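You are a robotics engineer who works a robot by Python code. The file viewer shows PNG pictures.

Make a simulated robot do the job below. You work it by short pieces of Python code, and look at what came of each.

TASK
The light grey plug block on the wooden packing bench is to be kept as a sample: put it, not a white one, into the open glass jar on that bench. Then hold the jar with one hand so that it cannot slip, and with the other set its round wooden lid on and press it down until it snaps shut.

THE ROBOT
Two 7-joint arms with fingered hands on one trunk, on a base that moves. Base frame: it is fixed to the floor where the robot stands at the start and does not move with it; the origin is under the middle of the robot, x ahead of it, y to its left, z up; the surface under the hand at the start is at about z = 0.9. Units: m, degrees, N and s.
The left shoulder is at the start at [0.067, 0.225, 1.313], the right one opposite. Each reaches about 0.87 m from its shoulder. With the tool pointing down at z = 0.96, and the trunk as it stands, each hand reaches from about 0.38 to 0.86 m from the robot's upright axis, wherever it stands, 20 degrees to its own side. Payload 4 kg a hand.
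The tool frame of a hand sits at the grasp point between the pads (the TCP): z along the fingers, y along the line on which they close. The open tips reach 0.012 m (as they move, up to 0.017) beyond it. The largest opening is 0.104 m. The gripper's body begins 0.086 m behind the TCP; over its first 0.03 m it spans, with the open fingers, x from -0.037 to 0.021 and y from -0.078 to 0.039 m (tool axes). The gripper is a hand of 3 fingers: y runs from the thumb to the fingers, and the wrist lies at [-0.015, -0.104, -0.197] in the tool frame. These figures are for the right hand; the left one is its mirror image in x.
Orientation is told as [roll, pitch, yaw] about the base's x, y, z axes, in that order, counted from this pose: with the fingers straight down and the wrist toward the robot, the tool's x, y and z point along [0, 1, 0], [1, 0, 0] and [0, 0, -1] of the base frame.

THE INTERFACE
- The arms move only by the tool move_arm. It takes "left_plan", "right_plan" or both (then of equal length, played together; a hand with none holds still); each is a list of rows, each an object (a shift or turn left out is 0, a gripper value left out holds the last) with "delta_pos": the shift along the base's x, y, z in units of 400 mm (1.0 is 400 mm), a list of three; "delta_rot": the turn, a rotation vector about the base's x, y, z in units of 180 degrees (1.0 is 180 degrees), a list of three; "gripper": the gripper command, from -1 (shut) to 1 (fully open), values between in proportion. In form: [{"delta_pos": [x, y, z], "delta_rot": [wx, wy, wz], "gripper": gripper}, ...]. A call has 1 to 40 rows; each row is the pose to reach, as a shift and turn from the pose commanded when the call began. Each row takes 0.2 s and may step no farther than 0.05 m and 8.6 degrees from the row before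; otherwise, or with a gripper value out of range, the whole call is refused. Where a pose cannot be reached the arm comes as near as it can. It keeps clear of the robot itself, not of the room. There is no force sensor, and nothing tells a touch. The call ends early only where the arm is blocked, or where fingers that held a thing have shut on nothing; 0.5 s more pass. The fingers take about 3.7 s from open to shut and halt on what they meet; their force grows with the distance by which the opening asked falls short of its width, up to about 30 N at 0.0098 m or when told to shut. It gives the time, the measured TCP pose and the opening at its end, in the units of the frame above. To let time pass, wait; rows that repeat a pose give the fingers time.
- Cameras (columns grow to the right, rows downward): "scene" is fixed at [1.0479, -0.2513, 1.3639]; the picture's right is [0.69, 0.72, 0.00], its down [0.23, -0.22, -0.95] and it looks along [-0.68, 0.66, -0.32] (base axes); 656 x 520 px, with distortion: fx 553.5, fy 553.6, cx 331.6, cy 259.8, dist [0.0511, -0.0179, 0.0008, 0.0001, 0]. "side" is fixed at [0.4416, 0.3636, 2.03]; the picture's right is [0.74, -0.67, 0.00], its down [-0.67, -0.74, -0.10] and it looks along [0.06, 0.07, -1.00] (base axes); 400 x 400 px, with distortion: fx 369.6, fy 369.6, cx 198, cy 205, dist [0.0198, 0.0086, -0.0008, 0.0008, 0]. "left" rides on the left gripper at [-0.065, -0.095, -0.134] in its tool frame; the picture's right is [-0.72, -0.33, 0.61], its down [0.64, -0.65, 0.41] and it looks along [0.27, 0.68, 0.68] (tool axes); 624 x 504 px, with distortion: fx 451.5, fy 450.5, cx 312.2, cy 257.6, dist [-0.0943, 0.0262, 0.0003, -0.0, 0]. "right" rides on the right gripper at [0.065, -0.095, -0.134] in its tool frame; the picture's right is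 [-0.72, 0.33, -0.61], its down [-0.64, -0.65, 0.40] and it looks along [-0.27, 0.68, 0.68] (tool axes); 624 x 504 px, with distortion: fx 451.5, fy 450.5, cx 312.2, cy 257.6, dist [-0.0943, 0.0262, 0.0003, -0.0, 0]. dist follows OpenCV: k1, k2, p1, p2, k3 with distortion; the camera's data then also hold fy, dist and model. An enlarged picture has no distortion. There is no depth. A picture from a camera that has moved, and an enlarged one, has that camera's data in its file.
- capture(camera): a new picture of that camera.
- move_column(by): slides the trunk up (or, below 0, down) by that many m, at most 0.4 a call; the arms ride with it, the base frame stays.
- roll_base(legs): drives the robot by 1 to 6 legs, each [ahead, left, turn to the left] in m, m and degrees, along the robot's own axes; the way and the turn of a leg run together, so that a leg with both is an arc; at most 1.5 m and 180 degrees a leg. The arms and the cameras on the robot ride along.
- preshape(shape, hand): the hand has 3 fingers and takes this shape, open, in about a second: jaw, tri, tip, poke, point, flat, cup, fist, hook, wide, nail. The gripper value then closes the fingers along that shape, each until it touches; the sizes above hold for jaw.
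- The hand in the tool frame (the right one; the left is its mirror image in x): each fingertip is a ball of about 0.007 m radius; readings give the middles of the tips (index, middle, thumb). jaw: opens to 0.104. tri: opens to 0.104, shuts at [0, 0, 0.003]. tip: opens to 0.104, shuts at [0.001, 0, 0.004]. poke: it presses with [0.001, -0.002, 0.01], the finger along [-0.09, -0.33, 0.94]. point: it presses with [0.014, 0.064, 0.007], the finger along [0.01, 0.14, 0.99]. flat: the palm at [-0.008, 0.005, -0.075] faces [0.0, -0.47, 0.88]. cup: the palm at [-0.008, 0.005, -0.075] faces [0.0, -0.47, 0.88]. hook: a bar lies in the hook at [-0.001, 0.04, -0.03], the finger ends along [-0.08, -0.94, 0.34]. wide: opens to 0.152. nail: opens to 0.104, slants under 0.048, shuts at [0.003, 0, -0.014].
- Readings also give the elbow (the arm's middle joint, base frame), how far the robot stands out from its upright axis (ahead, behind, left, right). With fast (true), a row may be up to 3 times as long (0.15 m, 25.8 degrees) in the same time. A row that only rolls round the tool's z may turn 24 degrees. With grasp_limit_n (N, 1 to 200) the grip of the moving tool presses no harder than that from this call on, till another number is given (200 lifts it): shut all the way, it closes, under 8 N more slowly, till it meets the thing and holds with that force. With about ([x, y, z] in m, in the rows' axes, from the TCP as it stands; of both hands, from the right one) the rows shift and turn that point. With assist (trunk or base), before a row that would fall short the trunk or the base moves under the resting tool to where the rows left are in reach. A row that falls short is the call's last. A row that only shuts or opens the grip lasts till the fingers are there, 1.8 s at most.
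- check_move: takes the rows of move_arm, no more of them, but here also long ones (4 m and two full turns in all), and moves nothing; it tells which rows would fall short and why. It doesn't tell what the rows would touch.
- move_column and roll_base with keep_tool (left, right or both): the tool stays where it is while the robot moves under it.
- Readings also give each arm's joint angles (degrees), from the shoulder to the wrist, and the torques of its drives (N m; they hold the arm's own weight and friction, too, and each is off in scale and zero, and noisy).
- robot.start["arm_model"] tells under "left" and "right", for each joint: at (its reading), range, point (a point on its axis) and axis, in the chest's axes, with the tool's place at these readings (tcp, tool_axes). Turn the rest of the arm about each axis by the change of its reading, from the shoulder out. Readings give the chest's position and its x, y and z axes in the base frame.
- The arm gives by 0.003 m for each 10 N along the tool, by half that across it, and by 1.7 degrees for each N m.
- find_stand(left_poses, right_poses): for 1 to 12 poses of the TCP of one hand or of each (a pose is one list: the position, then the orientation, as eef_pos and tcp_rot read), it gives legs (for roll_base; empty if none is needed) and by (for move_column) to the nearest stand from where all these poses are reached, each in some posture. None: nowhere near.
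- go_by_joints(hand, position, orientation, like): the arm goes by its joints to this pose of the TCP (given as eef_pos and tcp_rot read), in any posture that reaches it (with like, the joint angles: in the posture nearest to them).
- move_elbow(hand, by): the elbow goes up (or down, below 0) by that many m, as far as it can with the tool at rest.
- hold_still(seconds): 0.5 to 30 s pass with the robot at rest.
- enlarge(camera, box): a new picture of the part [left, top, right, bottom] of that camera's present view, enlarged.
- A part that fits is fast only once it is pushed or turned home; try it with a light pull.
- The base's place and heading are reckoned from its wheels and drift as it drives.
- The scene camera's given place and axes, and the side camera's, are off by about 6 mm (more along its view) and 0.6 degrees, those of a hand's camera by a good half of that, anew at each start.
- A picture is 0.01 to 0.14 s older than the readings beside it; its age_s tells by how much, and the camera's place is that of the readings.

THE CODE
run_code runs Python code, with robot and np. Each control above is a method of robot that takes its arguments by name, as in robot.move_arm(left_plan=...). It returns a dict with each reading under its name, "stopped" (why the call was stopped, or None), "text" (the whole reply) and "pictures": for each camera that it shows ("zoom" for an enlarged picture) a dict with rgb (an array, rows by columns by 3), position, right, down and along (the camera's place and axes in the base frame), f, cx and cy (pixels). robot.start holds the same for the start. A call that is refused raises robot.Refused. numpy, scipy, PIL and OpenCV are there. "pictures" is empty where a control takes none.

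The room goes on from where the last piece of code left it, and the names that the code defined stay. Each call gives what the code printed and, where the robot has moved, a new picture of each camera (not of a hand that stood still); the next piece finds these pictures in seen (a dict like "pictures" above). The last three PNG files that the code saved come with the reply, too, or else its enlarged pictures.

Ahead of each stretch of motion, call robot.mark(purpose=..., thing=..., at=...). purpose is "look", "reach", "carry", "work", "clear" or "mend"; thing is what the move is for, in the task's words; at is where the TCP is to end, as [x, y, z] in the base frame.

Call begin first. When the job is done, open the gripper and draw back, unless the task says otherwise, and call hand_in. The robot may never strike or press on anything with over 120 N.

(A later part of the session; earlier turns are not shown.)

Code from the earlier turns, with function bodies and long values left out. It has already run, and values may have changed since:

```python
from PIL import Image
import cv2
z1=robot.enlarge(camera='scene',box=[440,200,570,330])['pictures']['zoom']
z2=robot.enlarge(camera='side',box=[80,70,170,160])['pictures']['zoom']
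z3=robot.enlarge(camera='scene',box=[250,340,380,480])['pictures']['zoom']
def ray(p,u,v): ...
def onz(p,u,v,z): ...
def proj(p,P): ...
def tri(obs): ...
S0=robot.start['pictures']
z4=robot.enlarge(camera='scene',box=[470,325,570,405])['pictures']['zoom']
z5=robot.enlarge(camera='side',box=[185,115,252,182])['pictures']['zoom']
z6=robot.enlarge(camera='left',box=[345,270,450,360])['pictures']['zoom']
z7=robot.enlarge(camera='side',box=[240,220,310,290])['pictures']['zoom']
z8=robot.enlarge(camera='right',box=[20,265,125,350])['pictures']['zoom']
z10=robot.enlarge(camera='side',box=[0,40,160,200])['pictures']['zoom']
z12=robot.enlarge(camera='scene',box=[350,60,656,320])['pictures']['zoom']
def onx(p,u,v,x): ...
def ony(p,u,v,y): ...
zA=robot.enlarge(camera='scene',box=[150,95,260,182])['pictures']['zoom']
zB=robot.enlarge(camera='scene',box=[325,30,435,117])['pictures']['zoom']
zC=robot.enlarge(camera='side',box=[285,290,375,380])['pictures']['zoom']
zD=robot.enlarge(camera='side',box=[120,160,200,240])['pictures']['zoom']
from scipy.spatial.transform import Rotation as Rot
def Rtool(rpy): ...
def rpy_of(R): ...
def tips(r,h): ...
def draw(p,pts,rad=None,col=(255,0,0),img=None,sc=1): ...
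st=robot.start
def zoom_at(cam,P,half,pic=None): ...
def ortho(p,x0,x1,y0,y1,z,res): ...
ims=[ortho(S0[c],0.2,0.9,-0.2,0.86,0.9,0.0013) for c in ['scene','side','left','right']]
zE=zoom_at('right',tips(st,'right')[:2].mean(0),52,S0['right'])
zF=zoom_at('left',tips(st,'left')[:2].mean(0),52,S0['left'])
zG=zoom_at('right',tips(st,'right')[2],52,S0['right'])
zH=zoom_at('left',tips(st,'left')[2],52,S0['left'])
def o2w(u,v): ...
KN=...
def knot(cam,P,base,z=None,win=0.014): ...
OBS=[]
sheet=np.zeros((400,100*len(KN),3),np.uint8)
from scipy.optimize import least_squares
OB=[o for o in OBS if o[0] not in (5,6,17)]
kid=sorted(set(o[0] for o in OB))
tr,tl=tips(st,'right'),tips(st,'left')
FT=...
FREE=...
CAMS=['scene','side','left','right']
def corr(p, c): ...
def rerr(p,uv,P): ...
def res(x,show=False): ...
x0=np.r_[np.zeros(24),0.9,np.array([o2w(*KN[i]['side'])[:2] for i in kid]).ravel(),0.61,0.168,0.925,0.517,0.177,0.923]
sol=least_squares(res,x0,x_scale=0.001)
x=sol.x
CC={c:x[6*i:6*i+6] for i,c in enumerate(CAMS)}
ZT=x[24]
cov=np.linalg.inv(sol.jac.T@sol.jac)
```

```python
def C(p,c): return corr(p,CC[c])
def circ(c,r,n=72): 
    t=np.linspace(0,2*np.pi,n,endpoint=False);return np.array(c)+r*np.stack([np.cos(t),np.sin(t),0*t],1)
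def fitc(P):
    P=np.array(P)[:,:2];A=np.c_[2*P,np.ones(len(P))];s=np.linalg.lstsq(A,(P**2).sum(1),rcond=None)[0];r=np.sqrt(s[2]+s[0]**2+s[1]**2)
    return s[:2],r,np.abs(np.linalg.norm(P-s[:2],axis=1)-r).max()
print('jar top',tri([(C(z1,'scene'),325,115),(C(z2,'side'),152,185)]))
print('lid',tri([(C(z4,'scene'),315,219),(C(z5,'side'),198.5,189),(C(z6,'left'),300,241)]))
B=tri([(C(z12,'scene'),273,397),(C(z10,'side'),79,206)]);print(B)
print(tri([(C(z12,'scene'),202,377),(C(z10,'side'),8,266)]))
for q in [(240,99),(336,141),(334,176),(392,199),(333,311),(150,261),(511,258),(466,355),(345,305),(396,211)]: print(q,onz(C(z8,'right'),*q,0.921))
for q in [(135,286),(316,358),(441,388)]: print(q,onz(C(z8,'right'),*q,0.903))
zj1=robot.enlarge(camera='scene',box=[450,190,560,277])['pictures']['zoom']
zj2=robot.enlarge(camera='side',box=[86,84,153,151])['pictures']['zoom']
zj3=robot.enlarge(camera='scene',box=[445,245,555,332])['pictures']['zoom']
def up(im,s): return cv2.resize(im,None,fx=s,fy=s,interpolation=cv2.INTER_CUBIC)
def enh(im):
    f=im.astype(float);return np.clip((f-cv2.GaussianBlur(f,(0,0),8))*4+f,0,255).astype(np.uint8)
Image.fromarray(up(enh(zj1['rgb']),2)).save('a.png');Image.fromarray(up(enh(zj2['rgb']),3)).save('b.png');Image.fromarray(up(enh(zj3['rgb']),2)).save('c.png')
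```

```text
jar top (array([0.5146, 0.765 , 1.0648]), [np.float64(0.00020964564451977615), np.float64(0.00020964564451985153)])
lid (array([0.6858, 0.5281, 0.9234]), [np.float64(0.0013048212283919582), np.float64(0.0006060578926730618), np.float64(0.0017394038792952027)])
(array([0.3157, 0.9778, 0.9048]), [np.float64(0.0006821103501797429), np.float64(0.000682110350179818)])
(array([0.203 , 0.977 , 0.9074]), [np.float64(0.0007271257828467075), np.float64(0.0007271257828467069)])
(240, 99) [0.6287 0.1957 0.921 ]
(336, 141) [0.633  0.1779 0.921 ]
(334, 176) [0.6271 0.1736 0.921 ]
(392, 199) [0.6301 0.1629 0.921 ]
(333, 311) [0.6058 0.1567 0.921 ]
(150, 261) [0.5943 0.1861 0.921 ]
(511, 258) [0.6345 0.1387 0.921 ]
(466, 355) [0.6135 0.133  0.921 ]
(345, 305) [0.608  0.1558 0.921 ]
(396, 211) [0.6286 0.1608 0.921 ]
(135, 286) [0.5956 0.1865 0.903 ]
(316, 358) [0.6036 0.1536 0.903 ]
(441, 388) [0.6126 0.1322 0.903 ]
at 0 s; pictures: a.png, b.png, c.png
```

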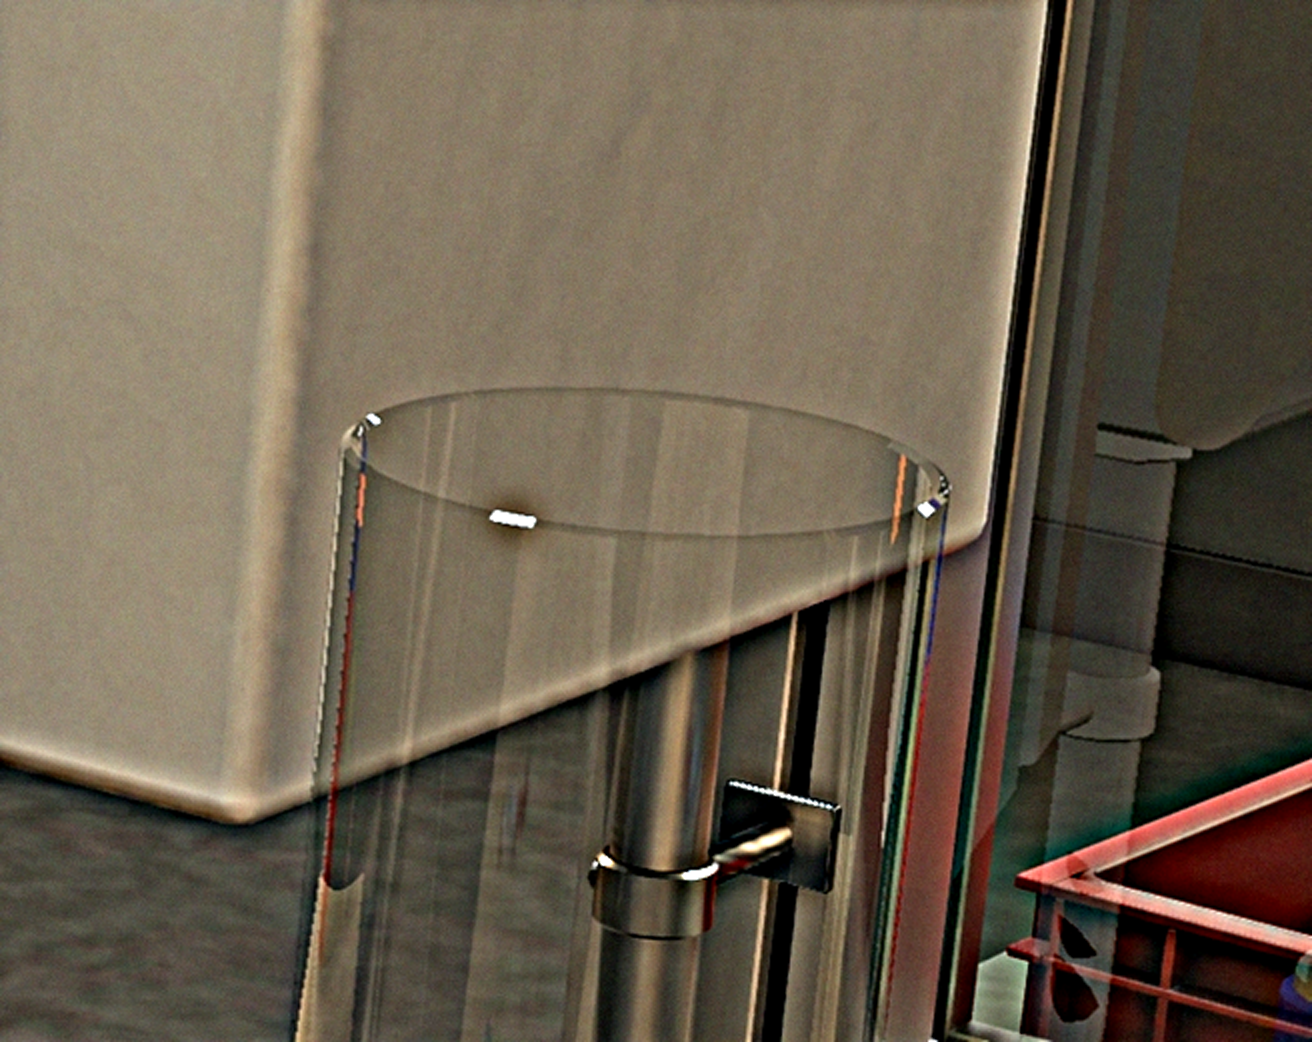

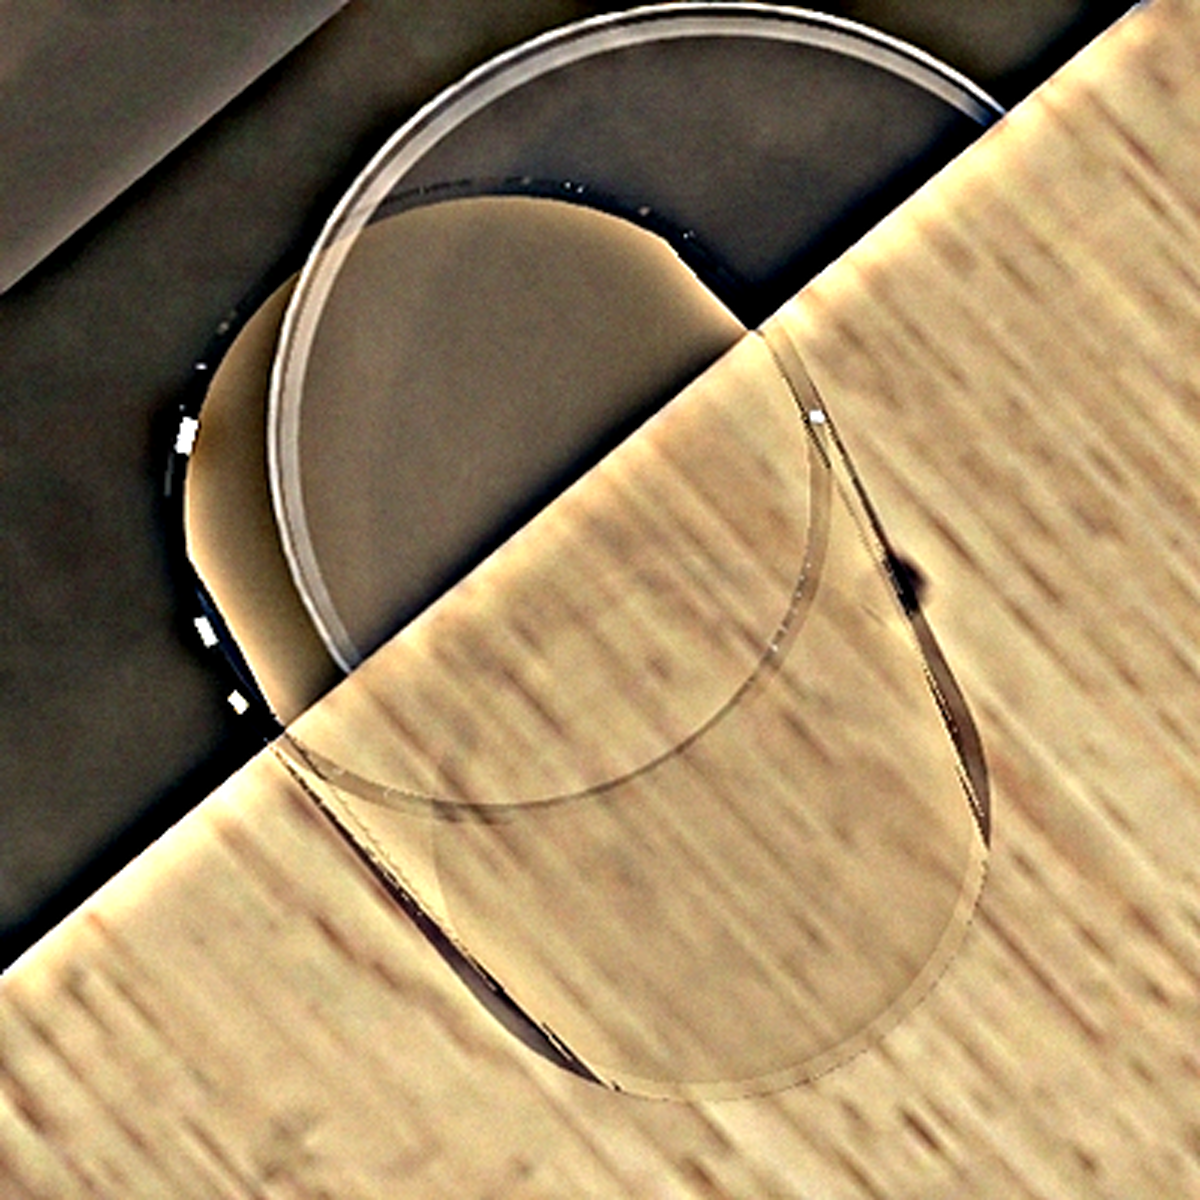

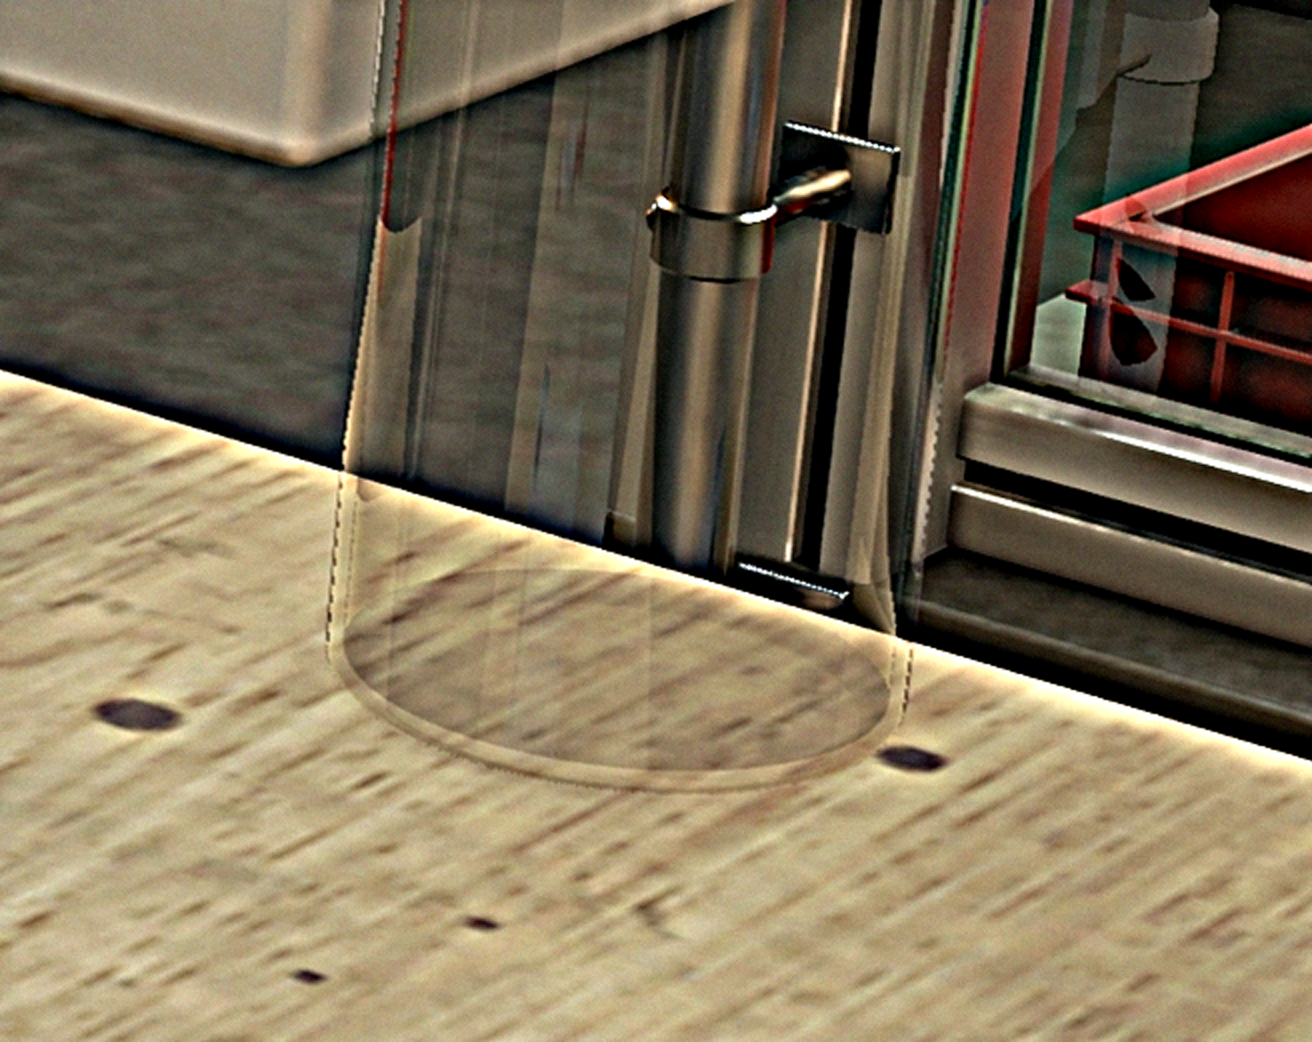

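```python
inner=[(500,196),(186,500),(240,335),(620,220),(812,490),(500,806),(690,742),(300,740),(780,640)]
print(fitc([onz(C(zj2,'side'),(u+.5)/3-.5,(v+.5)/3-.5,1.0645) for u,v in inner]))
outer=[(165,490),(480,177),(832,490),(490,824),(690,232),(232,708)]
print(fitc([onz(C(zj2,'side'),(u+.5)/3-.5,(v+.5)/3-.5,1.0645) for u,v in outer]))
print(fitc([onz(C(z5,'side'),u,v,0.922) for u,v in [(101,190),(198,95),(296,188),(130,122),(267,121)]]))
JAR=np.array([0.5145,0.765,1.065]);LID=np.array([0.6858,0.5281,0.924])
def jarpts(J=None):
    J=JAR if J is None else J
    return np.vstack([circ(J,.0485),circ(J,.0455),circ([J[0],J[1],ZT],.0485)])
def lidpts(L): return np.vstack([circ(L,.049),circ(L-[0,0,.014],.049),circ(L-[0,0,.0235],.0445)])
Image.fromarray(np.hstack([draw(C(z1,'scene'),jarpts(),sc=2)[:,300:1000],draw(C(z4,'scene'),lidpts(LID),sc=2)[:,150:1100]])).save('a.png')
Image.fromarray(np.hstack([draw(C(zj2,'side'),jarpts(),sc=2),draw(C(z5,'side'),lidpts(LID),sc=2)])).save('b.png')
```

```text
(array([0.5133, 0.765 ]), np.float64(0.04693608135993477), np.float64(0.0003565527222005316))
(array([0.5132, 0.7655]), np.float64(0.04997343959804908), np.float64(0.00038037676325557157))
(array([0.6866, 0.5279]), np.float64(0.04993974237542414), np.float64(0.0004201466144923491))
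at 0 s; pictures: a.png, b.png
```

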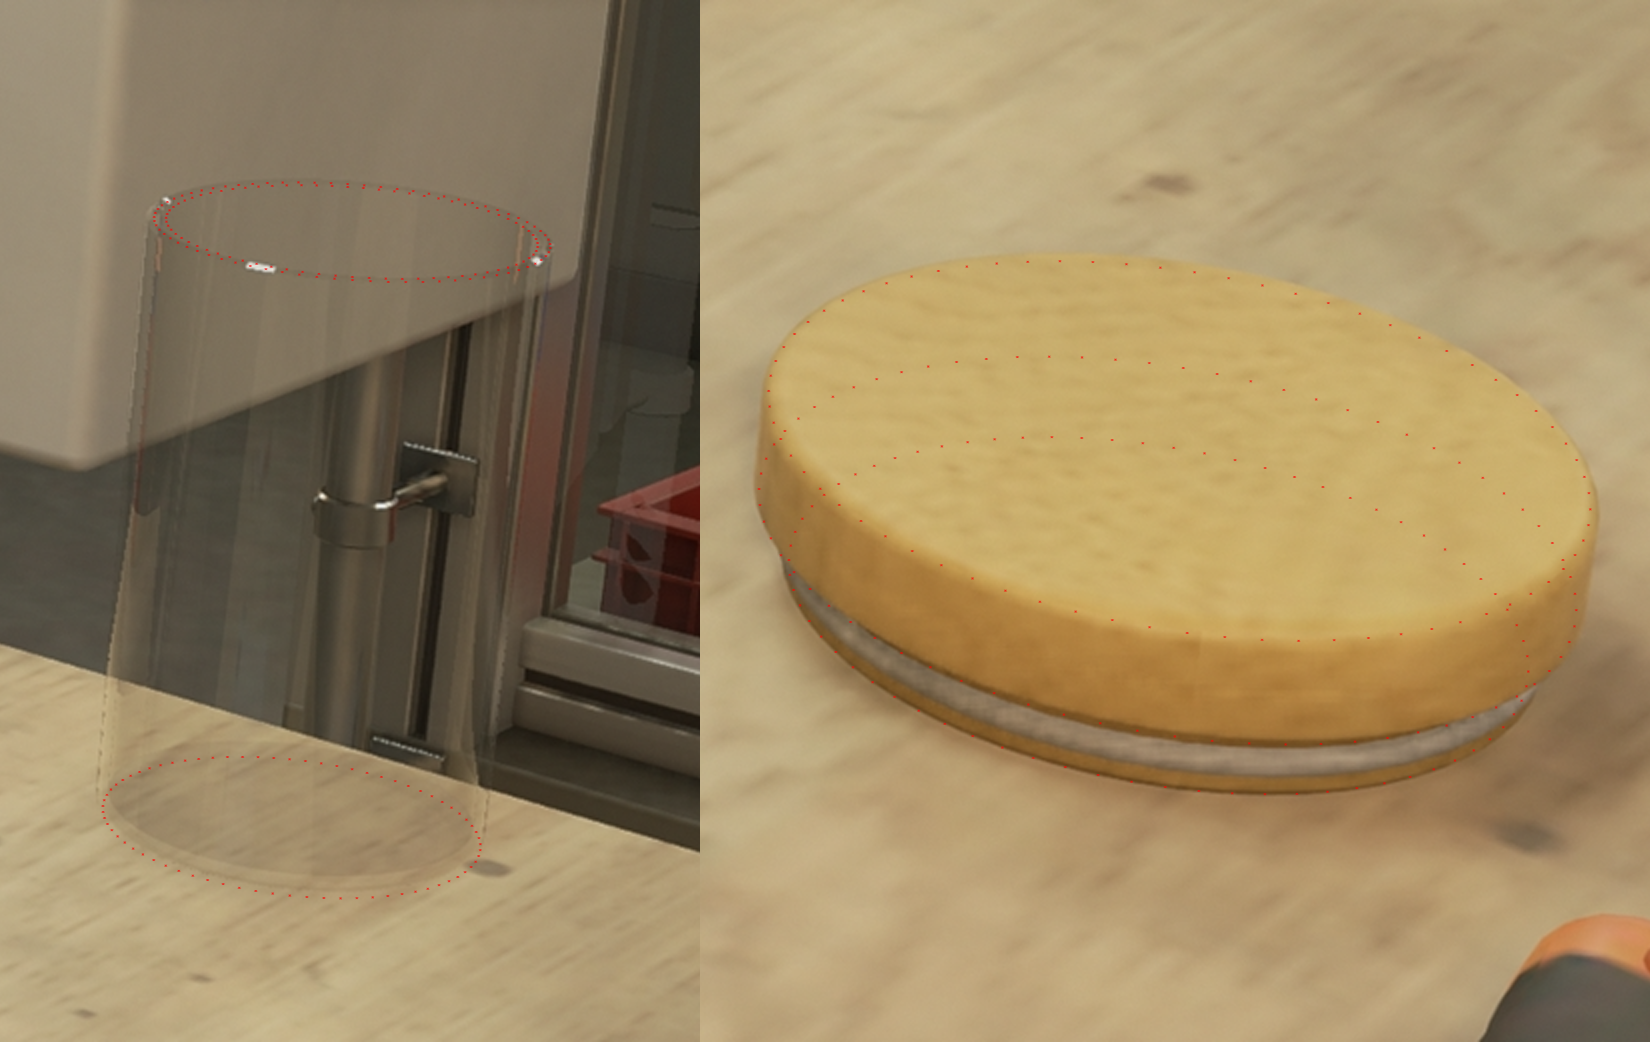

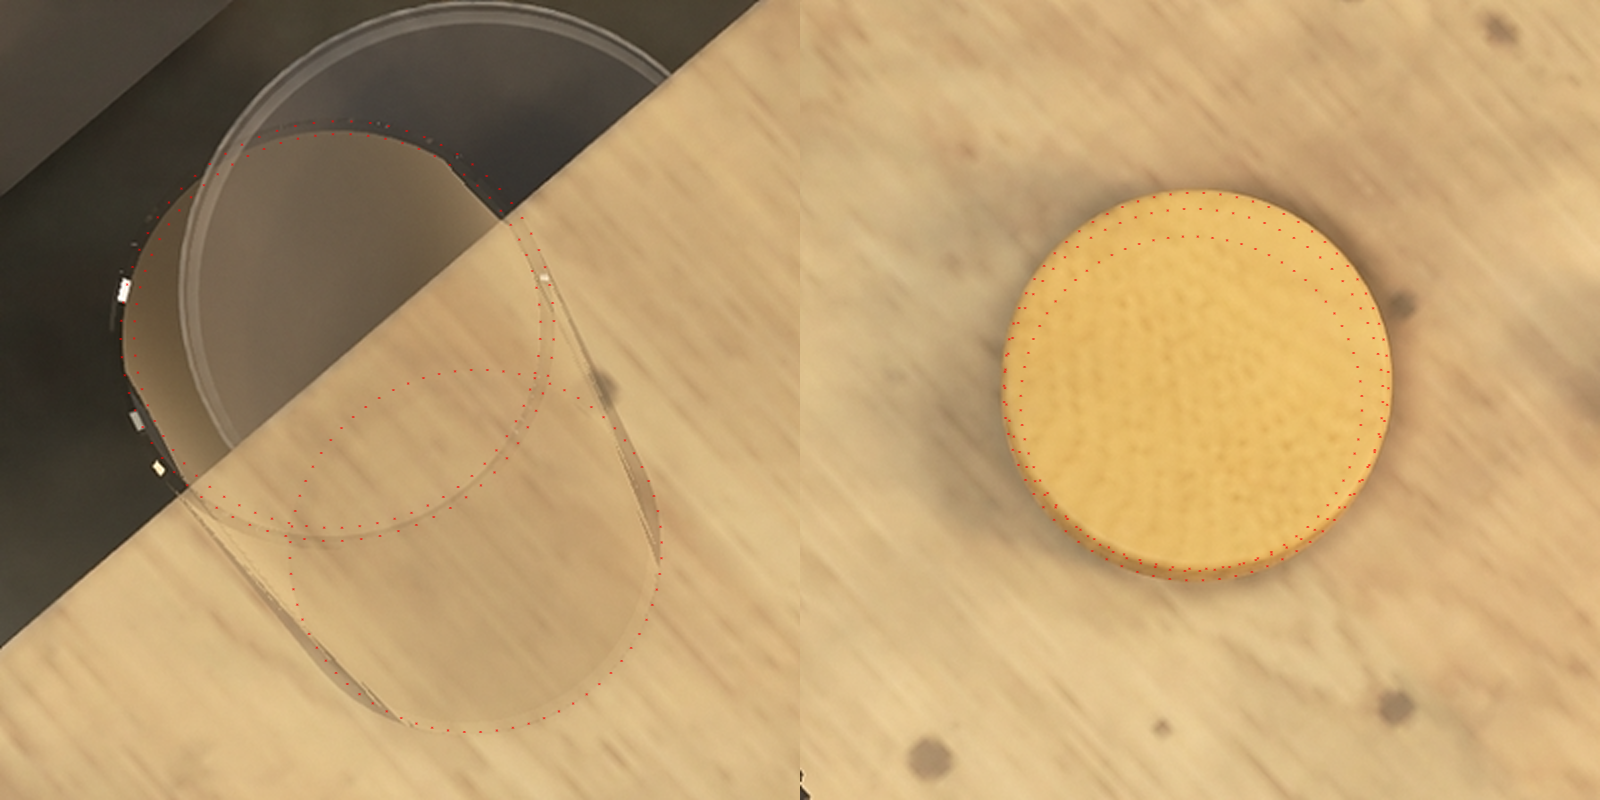

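```python
JAR=np.array([0.5133,0.7653,1.065]);LID=np.array([0.6862,0.528,0.9245])
AM=robot.start['arm_model']
def fk(h,q):
    m=AM[h];R=np.eye(3);t=np.zeros(3);pts=[]
    for i in range(7):
        p=np.array(m['point'][i]);a=np.array(m['axis'][i]);a=a/np.linalg.norm(a)
        pts.append(R@p+t)
        Ri=Rot.from_rotvec(a*np.radians(q[i]-m['at'][i])).as_matrix()
        t=R@(p-Ri@p)+t;R=R@Ri
    return R@np.array(m['tcp'])+t,R@np.array(m['tool_axes']).T,np.array(pts)
CH=np.array(st['chest position'])
def ik(h,P,R,q0,w=1e-4,ch=None):
    ch=CH if ch is None else ch
    rg=np.array(AM[h]['range'])
    def f(q):
        p,Rr,_=fk(h,q);return np.r_[p+ch-P,0.3*Rot.from_matrix(Rr@R.T).as_rotvec(),w*np.radians(q-q0)*10]
    s=least_squares(f,np.clip(q0,rg[:,0]+1,rg[:,1]-1),bounds=(rg[:,0],rg[:,1]))
    return s.x,np.linalg.norm(s.fun[:6]),fk(h,s.x)[2]+ch
def Rside(az,tilt):
    a=np.radians(az);t=np.radians(tilt)
    z=np.array([np.cos(a)*np.cos(t),np.sin(a)*np.cos(t),-np.sin(t)]);y=np.array([-np.sin(a),np.cos(a),0]);return np.stack([np.cross(y,z),y,z],1)
zl=robot.enlarge(camera='scene',box=[520,400,656,520])['pictures']['zoom']
for az,tilt in [(-20,15),(0,15),(-20,30)]:
    print(az,tilt,robot.find_stand(left_poses=[[JAR[0],JAR[1],1.0,*rpy_of(Rside(az,tilt))]],right_poses=[[JAR[0],JAR[1],1.12,0,0,50],[JAR[0],JAR[1],1.03,0,0,50],[LID[0],LID[1],0.92,0,0,30]])['text'])
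qL=np.array(st['left_joint angles']);qR=np.array(st['right_joint angles'])
for yb in [0.40,0.45,0.5]:
    print('yb',yb)
    for P,yaw in [([JAR[0],JAR[1],1.12],50),([JAR[0],JAR[1],1.03],50),([LID[0],LID[1],.92],30)]:
        q,e,pts=ik('right',np.array(P)-[0,yb,0],Rtool([0,0,yaw]),qR);print(' R',q.round(),round(e,4),pts[3]+[0,yb,0])
    for az,tilt in [(-30,10),(-10,10),(-30,30),(-10,30)]:
        q=qL.copy();Pa=np.array(st['left_eef_pos']);Pb=np.array([JAR[0],JAR[1]-yb,1.0]);Ra=Rtool([0,0,0]);rv=Rot.from_matrix(Rside(az,tilt)@Ra.T).as_rotvec()
        for s in np.linspace(0,1,12)[1:]:
            q,e,pts=ik('left',Pa+(Pb-Pa)*s,Rot.from_rotvec(rv*s).as_matrix()@Ra,q)
        print(' L',az,tilt,q.round(),round(e,4),pts[3]+[0,yb,0],pts[5]+[0,yb,0])
```

```text
-20 15 legs: [[0.0, 0.675, 0.0]]
by: -0.2
0 15 legs: [[0.0, 0.675, 0.0]]
by: -0.2
-20 30 legs: [[0.0, 0.675, 0.0]]
by: -0.2
yb 0.4
 R [  99.  -13.  -73.   44. -107.   55. -148.] 0.0 [0.3479 0.3737 1.3296]
 R [  91.  -18.  -79.   38. -111.   47. -149.] 0.0 [0.3346 0.3836 1.2812]
 R [  75.    4.  -85.   39. -115.   37. -148.] 0.0 [0.3854 0.2521 1.2246]
 L -30 10 [-19.   7.  16. 113.  46. -19.  51.] 0.0 [-0.0136  0.6702  1.0053] [0.2905 0.7733 1.0194]
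 L -10 10 [-15. -18.  21. 117.   2. -16.  72.] 0.0 [0.0225 0.537  1.0074] [0.3012 0.6966 1.0194]
 L -30 30 [-17.  15.  13. 122.  15. -42.  76.] 0.0 [-0.0021  0.7131  1.012 ] [0.3066 0.764  1.0856]
 L -10 30 [-15.   9.   4. 125. -23. -52. 106.] 0.0 [0.0097 0.6775 1.0014] [0.3195 0.6934 1.0856]
yb 0.45
 R [  96.   -1.  -76.   63. -110.   56. -140.] 0.0 [0.3833 0.3634 1.3352]
 R [  89.   -5.  -83.   59. -115.   48. -138.] 0.0 [0.3765 0.3709 1.2898]
 R [  74.   15.  -87.   52. -117.   37. -144.] 0.0 [0.396  0.2452 1.2315]
 L -30 10 [-21.   2.  11. 117.  32. -18.  58.] 0.0 [-0.0186  0.6867  1.0035] [0.2905 0.7733 1.0194]
 L -10 10 [-18. -23.  14. 118. -16. -13.  84.] 0.0 [0.0124 0.5557 1.0198] [0.3012 0.6966 1.0194]
 L -30 30 [-18.  13.   5. 126.   3. -44.  84.] 0.0 [-0.0053  0.7497  1.0091] [0.3066 0.764  1.0856]
 L -10 30 [-15.  14.  -8. 126. -33. -60. 118.] 0.0 [0.013  0.7461 1.0046] [0.3195 0.6934 1.0856]
yb 0.5
 R [  94.    9.  -77.   77. -112.   57. -136.] 0.0 [0.4018 0.3598 1.3388]
 R [  88.    6.  -85.   73. -119.   49. -133.] 0.0 [0.3977 0.3674 1.2961]
 R [  73.   23.  -87.   60. -117.   36. -143.] 0.0 [0.3965 0.2478 1.2372]
 L -30 10 [-22.  -4.   5. 119.  18. -17.  66.] 0.0 [-0.0228  0.7032  1.0052] [0.2905 0.7733 1.0194]
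 L -10 10 [-23. -23.   3. 118. -53. -14. 118.] 0.0 [-0.005   0.5992  1.0262] [0.3012 0.6966 1.0194]
 L -30 30 [-18.  13.  -4. 128. -10. -46.  95.] 0.0 [-0.0037  0.7957  1.0078] [0.3066 0.764  1.0856]
 L -10 30 [-11.  19. -20. 126. -39. -70. 128.] 0.0 [0.0345 0.8201 1.0081] [0.3195 0.6934 1.0856]
at 0 s; pictures: scene, side, 069_zoom.png
```

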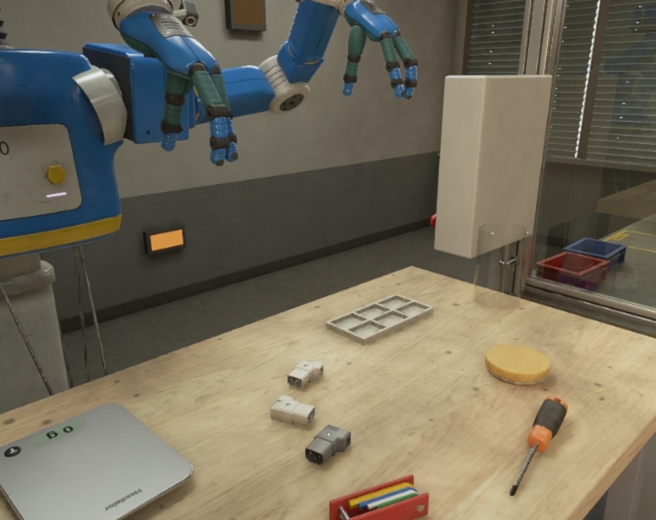

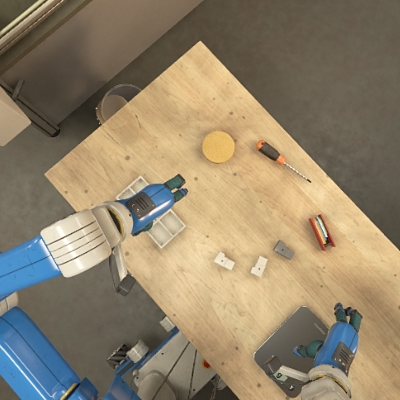

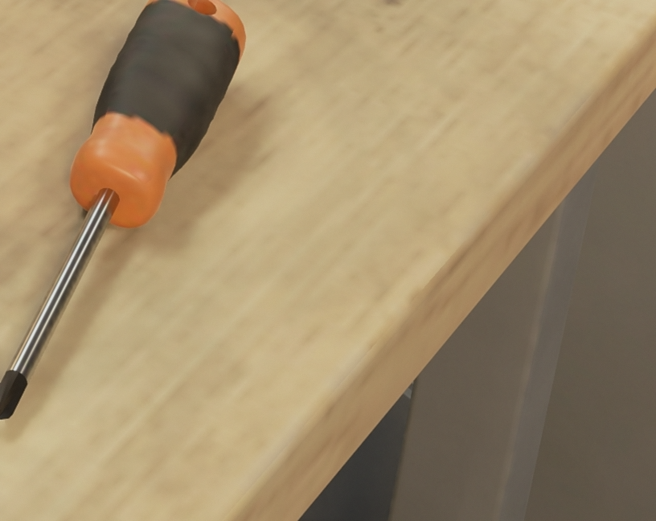

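```python
for y in [0.72,0.75,0.78]:
    a=ony(C(zl,'scene'),414,390,y);b=ony(C(zl,'scene'),525,390,y);c=onx(C(zl,'scene'),547,390,b[0]);print(a,b,c)
CMD={h:[np.array(st[h+'_eef_pos']),Rtool(st[h+'_tcp_rot'])] for h in('left','right')}
def row(h,P,R,g=None):
    d={'delta_pos':((np.array(P)-CMD[h][0])/0.4).tolist(),'delta_rot':(Rot.from_matrix(R@CMD[h][1].T).as_rotvec()/np.pi).tolist()}
    if g is not None: d['gripper']=float(g)
    return d
for yb in [0.45,0.5]:
  for yaw in [35,50]:
    s=np.array([0,yb,0])
    rows=[row('right',np.array([JAR[0],JAR[1],1.12])-s,Rtool([0,0,yaw])),row('right',np.array([JAR[0],JAR[1],1.03])-s,Rtool([0,0,yaw])),row('right',np.array([JAR[0],JAR[1],1.12])-s,Rtool([0,0,yaw])),row('right',np.array([LID[0],LID[1],.92])-s,Rtool([0,0,30]))]
    print(yb,yaw,robot.check_move(right_plan=rows)['text'])
  for az,tilt in [(-30,10),(-25,20),(-20,30)]:
    print(yb,az,tilt,robot.check_move(left_plan=[row('left',np.array([JAR[0],JAR[1],1.0])-s,Rside(az,tilt))])['text'])
```

```text
[0.7977 0.72   0.6216] [0.8389 0.72   0.6469] [0.8389 0.7568 0.6248]
[0.7898 0.75   0.5988] [0.8322 0.75   0.6248] [0.8322 0.7879 0.6021]
[0.7819 0.78   0.576 ] [0.8256 0.78   0.6028] [0.8256 0.8191 0.5794]
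0.45 35 every row is in reach
right fingertips at the last pose, as now bent (base frame): [[0.732, 0.111, 0.919], [0.742, 0.097, 0.918], [0.634, 0.047, 0.92]]
0.45 50 every row is in reach
right fingertips at the last pose, as now bent (base frame): [[0.732, 0.111, 0.919], [0.742, 0.097, 0.918], [0.634, 0.047, 0.92]]
0.45 -30 10 every row is in reach
left fingertips at the last pose, as now bent (base frame): [[0.545, 0.363, 1.006], [0.543, 0.365, 0.99], [0.485, 0.262, 1.001]]
0.45 -25 20 every row is in reach
left fingertips at the last pose, as now bent (base frame): [[0.541, 0.365, 1.006], [0.537, 0.368, 0.989], [0.489, 0.26, 1.0]]
0.45 -20 30 every row is in reach
left fingertips at the last pose, as now bent (base frame): [[0.537, 0.367, 1.005], [0.53, 0.371, 0.99], [0.494, 0.259, 1.0]]
0.5 35 every row is in reach
right fingertips at the last pose, as now bent (base frame): [[0.732, 0.061, 0.919], [0.742, 0.047, 0.918], [0.634, -0.003, 0.92]]
0.5 50 every row is in reach
right fingertips at the last pose, as now bent (base frame): [[0.732, 0.061, 0.919], [0.742, 0.047, 0.918], [0.634, -0.003, 0.92]]
0.5 -30 10 every row is in reach
left fingertips at the last pose, as now bent (base frame): [[0.545, 0.313, 1.006], [0.543, 0.315, 0.99], [0.485, 0.212, 1.001]]
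0.5 -25 20 every row is in reach
left fingertips at the last pose, as now bent (base frame): [[0.541, 0.315, 1.006], [0.537, 0.318, 0.989], [0.489, 0.21, 1.0]]
0.5 -20 30 every row is in reach
left fingertips at the last pose, as now bent (base frame): [[0.537, 0.317, 1.005], [0.53, 0.321, 0.99], [0.494, 0.209, 1.0]]
at 0 s; pictures: scene, side
```

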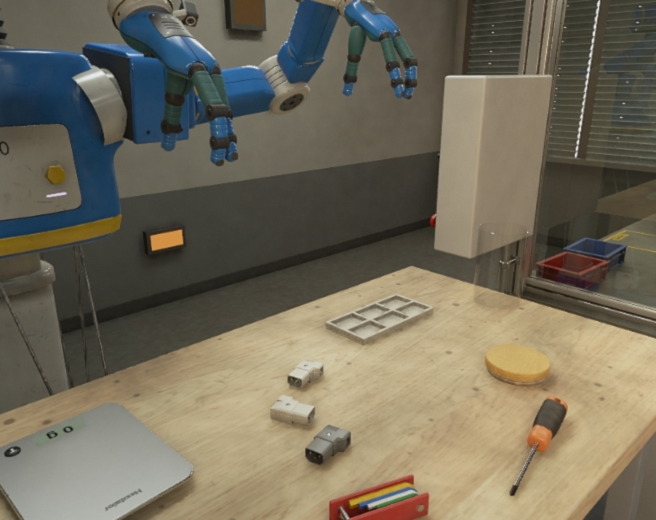

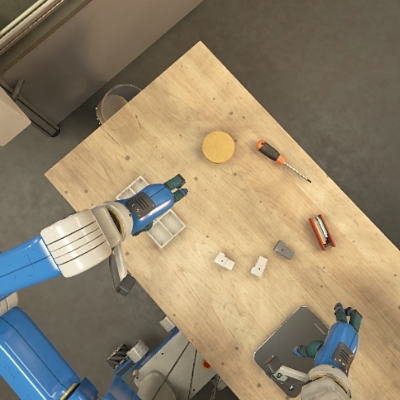

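```python
from scipy.spatial.transform import Slerp
from scipy.ndimage import gaussian_filter1d
GR={'left':1.0,'right':1.0}
def path(h,wps,n,g=None,gs=(0,1),smooth=0.06):
    Ps=[CMD[h][0]]+[np.array(w[0],float) for w in wps];Rs=[CMD[h][1]]
    for w in wps: Rs.append(w[1] if w[1] is not None else Rs[-1])
    d=[max(np.linalg.norm(Ps[i+1]-Ps[i]),0.33*Rot.from_matrix(Rs[i+1]@Rs[i].T).magnitude(),1e-6) for i in range(len(wps))]
    s=np.r_[0,np.cumsum(d)]/sum(d);u=np.linspace(0,1,401)
    P=np.stack([np.interp(u,s,np.array(Ps)[:,k]) for k in range(3)],1)
    if len(wps)>1 and smooth:
        E=np.vstack([2*P[0]-P[:0:-1],P,2*P[-1]-P[-2::-1]]);P=gaussian_filter1d(E,smooth*400,axis=0)[400:801]
    sl=Slerp(s,Rot.from_matrix(Rs));rows=[]
    t=np.arange(1,n+1)/n;v=np.minimum(1,np.minimum(t-.5/n,1-t+.5/n)/0.25);e=np.cumsum(v)/v.sum()
    for ti,ei in zip(t,e):
        ei=min(ei,s[-1]);gi=None if g is None else GR[h]+(g-GR[h])*np.clip((ti-gs[0])/(gs[1]-gs[0]),0,1)
        rows.append(row(h,[np.interp(ei,u,P[:,k]) for k in range(3)],sl(ei).as_matrix(),gi))
    return rows
def steps(rows):
    p=np.zeros(3);R=Rot.identity();a=b=0
    for r in rows:
        q=np.array(r['delta_pos'])*.4;S=Rot.from_rotvec(np.array(r['delta_rot'])*np.pi);a=max(a,np.linalg.norm(q-p));b=max(b,np.degrees((S*R.inv()).magnitude()));p,R=q,S
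    return a,b
def show(r,hs=('left','right')):
    print('t',r['t'],'stopped',r['stopped'],'base',r['robot x, y, heading'],'chest',r['chest position'])
    for h in hs:
        print(h,'pos',r[h+'_eef_pos'],'cmd',CMD[h][0],'rot',r[h+'_tcp_rot'],'cmd',rpy_of(CMD[h][1]).round(1),'gap',r[h+'_finger_gap'],'\n  tips',np.array(r[h+'_fingertips']).tolist(),'\n  q',r[h+'_joint angles'],'tau',r[h+'_joint torques'],'elbow',r[h+'_elbow'])
def go(left=None,right=None,**kw):
    global last
    if left is not None: kw['left_plan']=left
    if right is not None: kw['right_plan']=right
    last=robot.move_arm(**kw)
    for h,rows in(('left',left),('right',right)):
        if rows is None: continue
        r=rows[-1];CMD[h]=[CMD[h][0]+np.array(r.get('delta_pos',[0,0,0]))*.4,Rot.from_rotvec(np.array(r.get('delta_rot',[0,0,0]))*np.pi).as_matrix()@CMD[h][1]]
        for r in rows:
            if 'gripper' in r: GR[h]=r['gripper']
    show(last,[h for h,rows in(('left',left),('right',right)) if rows is not None])
    if last['stopped']: print(last['text'])
    return last
PG=np.array([0.6167,0.1535,0.919]);RP=Rtool([0,0,14])
RL=Rside(-28,15);YB=0.46
LW=np.array([0.375,0.825-YB,1.04])
rr=path('right',[(PG+[0,0,0.10],RP),(PG+[0,0,0.045],RP)],20,g=0.05,gs=(0.1,0.9))
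ll=path('left',[(LW,RL)],20)
print(steps(rr),steps(ll));ck=robot.check_move(left_plan=ll,right_plan=rr)['text'];print(ck)
if 'every row is in reach' in ck and steps(ll)[1]<8.6:
    robot.mark(purpose='reach',thing='light grey plug block',at=PG.tolist())
    r=go(left=ll,right=rr)
```

```text
(np.float64(0.023645532166656224), np.float64(1.1126269814276941)) (np.float64(0.021054103849104857), np.float64(6.292844182499004))
every row is in reach
left fingertips at the last pose, as now bent (base frame): [[0.405, 0.414, 1.046], [0.402, 0.416, 1.029], [0.348, 0.311, 1.04]]
right fingertips at the last pose, as now bent (base frame): [[0.67, 0.172, 0.963], [0.675, 0.156, 0.962], [0.558, 0.138, 0.964]]
t 5.2 stopped None base [0.0003, -0.0004, -0.2] chest [0.0029, 0.002, 1.3109]
left pos [0.3733, 0.3642, 1.0409] cmd [0.375 0.365 1.04 ] rot [-74.9, -0.3, 62.0] cmd [-75.   0.  62.] gap 0.1037 
  tips [[-0.0068, 0.0575, 0.0027], [0.0107, 0.0595, 0.0048], [0.0005, -0.0594, 0.0018]] 
  q [-44.9, 5.5, 18.3, 136.7, 48.8, -21.0, 52.3] tau [-3.01, 3.15, 2.02, 6.63, 0.12, 0.91, 0.14] elbow [-0.147, 0.2418, 1.068]
right pos [0.6154, 0.153, 0.9653] cmd [0.6167 0.1535 0.964 ] rot [0.2, -0.1, 13.8] cmd [ 0.  0. 14.] gap 0.0545 
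  tips [[0.0061, 0.034, 0.0038], [-0.0111, 0.0342, 0.0038], [0.0005, -0.0345, 0.0025]] 
  q [81.9, 11.0, -89.9, 68.3, -131.5, 57.1, -102.7] tau [17.17, 4.26, 6.79, 0.67, -0.52, -0.21, 0.27] elbow [0.4005, -0.1712, 1.2667]
at 5 s; pictures: scene, right, left, side
```

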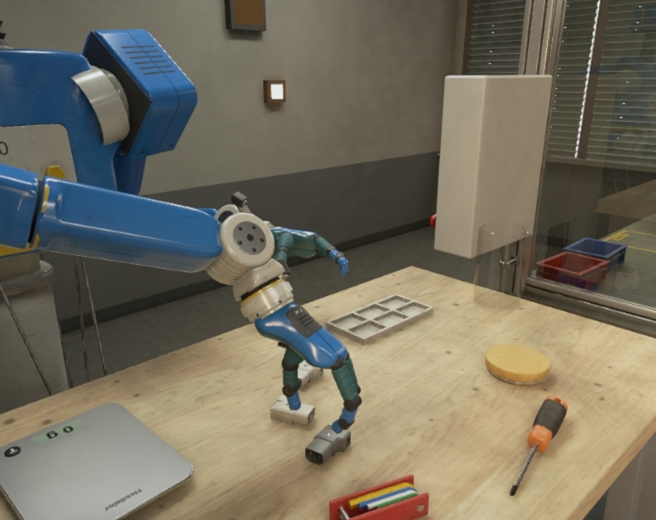

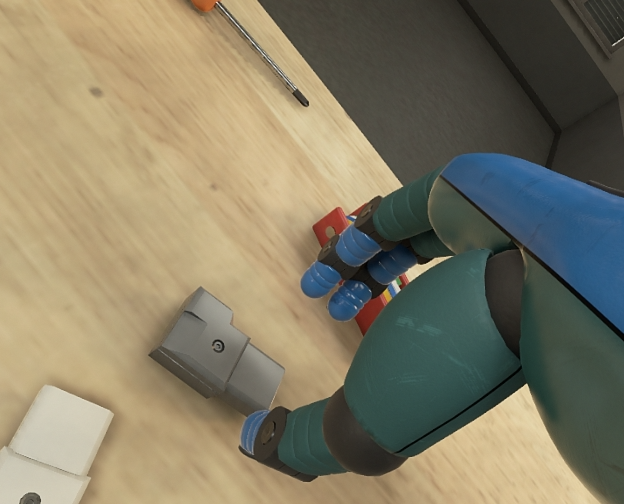

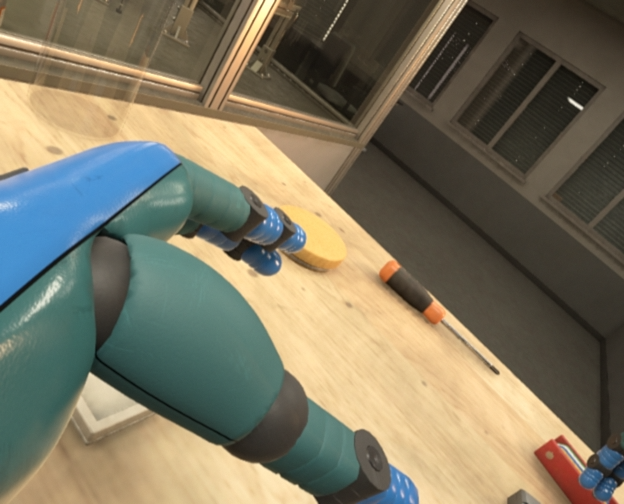

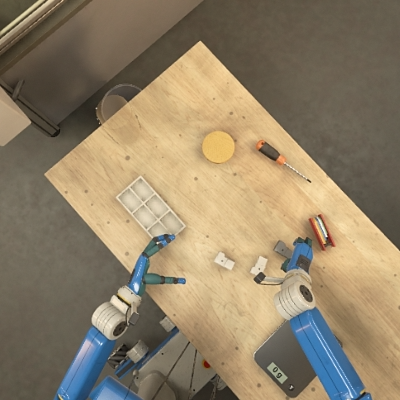

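```python
pr=C(seen['right'],'right')
print(onz(pr,217.5,346,0.9223))
zz=C(robot.enlarge(camera='right',box=[130,260,370,460])['pictures']['zoom'],'right')
o=ortho(zz,0.57,0.67,0.11,0.21,0.9215,0.0002)
for t in tips(r,'right'):
    cv2.circle(o,(int((0.21-t[1])/.0002),int((0.67-t[0])/.0002)),35,(255,0,0),1)
zs=C(zoom_at('scene',r['right_eef_pos'],70,seen['scene']),'scene')
Image.fromarray(o).save('a.png');Image.fromarray(draw(zs,tips(r,'right'),.007)).save('b.png')
zs2=C(zoom_at('side',r['left_eef_pos'],40,seen['side']),'side');zs3=C(zoom_at('scene',r['left_eef_pos'],55,seen['scene']),'scene')
Image.fromarray(np.hstack([draw(zs2,tips(r,'left'),.007),draw(zs3,tips(r,'left'),.007)[:400]])).save('c.png')
```

```text
[0.6104 0.1723 0.9223]
at 5 s; pictures: a.png, b.png, c.png
```

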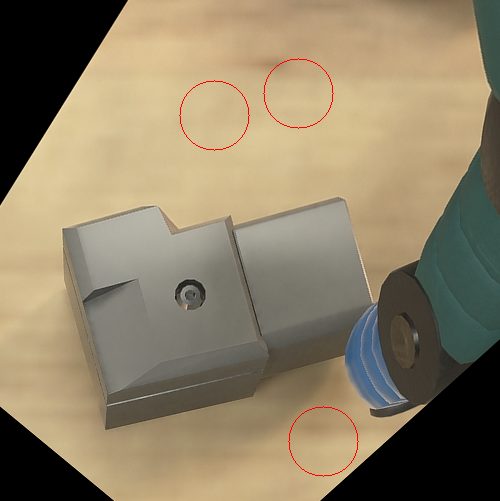

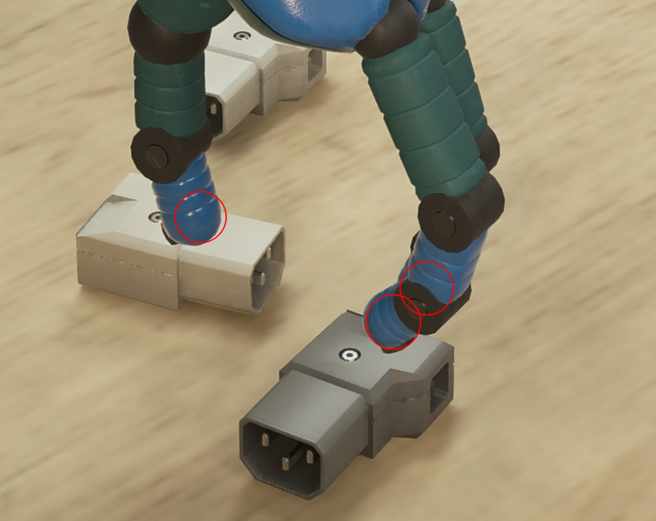

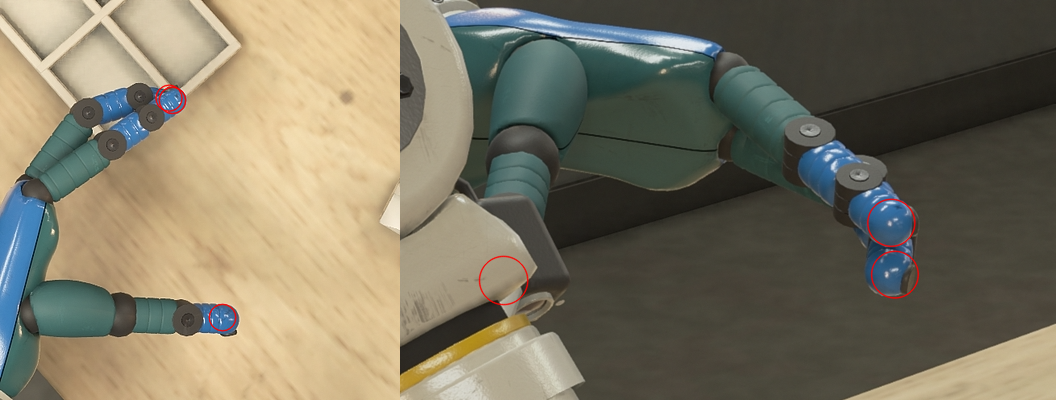

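```python
R1=r;P1=dict(seen)
za=robot.enlarge(camera='right',box=[166,304,270,388])['pictures']['zoom']
zb=robot.enlarge(camera='right',box=[285,248,389,332])['pictures']['zoom']
zc=robot.enlarge(camera='right',box=[44,50,148,134])['pictures']['zoom']
zd=robot.enlarge(camera='right',box=[162,144,266,228])['pictures']['zoom']
Image.fromarray(np.vstack([np.hstack([za['rgb'],draw(C(zb,'right'),tips(r,'right'),.007)]),np.hstack([zc['rgb'],zd['rgb']])])).save('a.png')
k1=onz(pr,96,91,ZT);k2=onz(pr,214,186,ZT);print(k1,k2)
ims=[];NEW=[]
for k in (k1,k2):
    for c in ('right','side','scene'):
        z_=zoom_at(c,k,seen[c]['rgb'].shape[1]//12+1,seen[c]);zz,uv,im=knot(c,k,seen[c],C(z_,c),win=0.018);ims.append(im);print(c,onz(zz,*uv,ZT));NEW.append((c,z_,uv))
Image.fromarray(np.hstack(ims)).save('b.png')
```

```text
[0.6659 0.3175 0.9008] [0.6897 0.2392 0.9008]
right [0.6655 0.317  0.9008]
side [0.67   0.3177 0.9008]
scene [0.67   0.3176 0.9008]
right [0.6894 0.239  0.9008]
side [0.694  0.2385 0.9008]
scene [0.6939 0.2385 0.9008]
at 5 s; pictures: a.png, b.png
```

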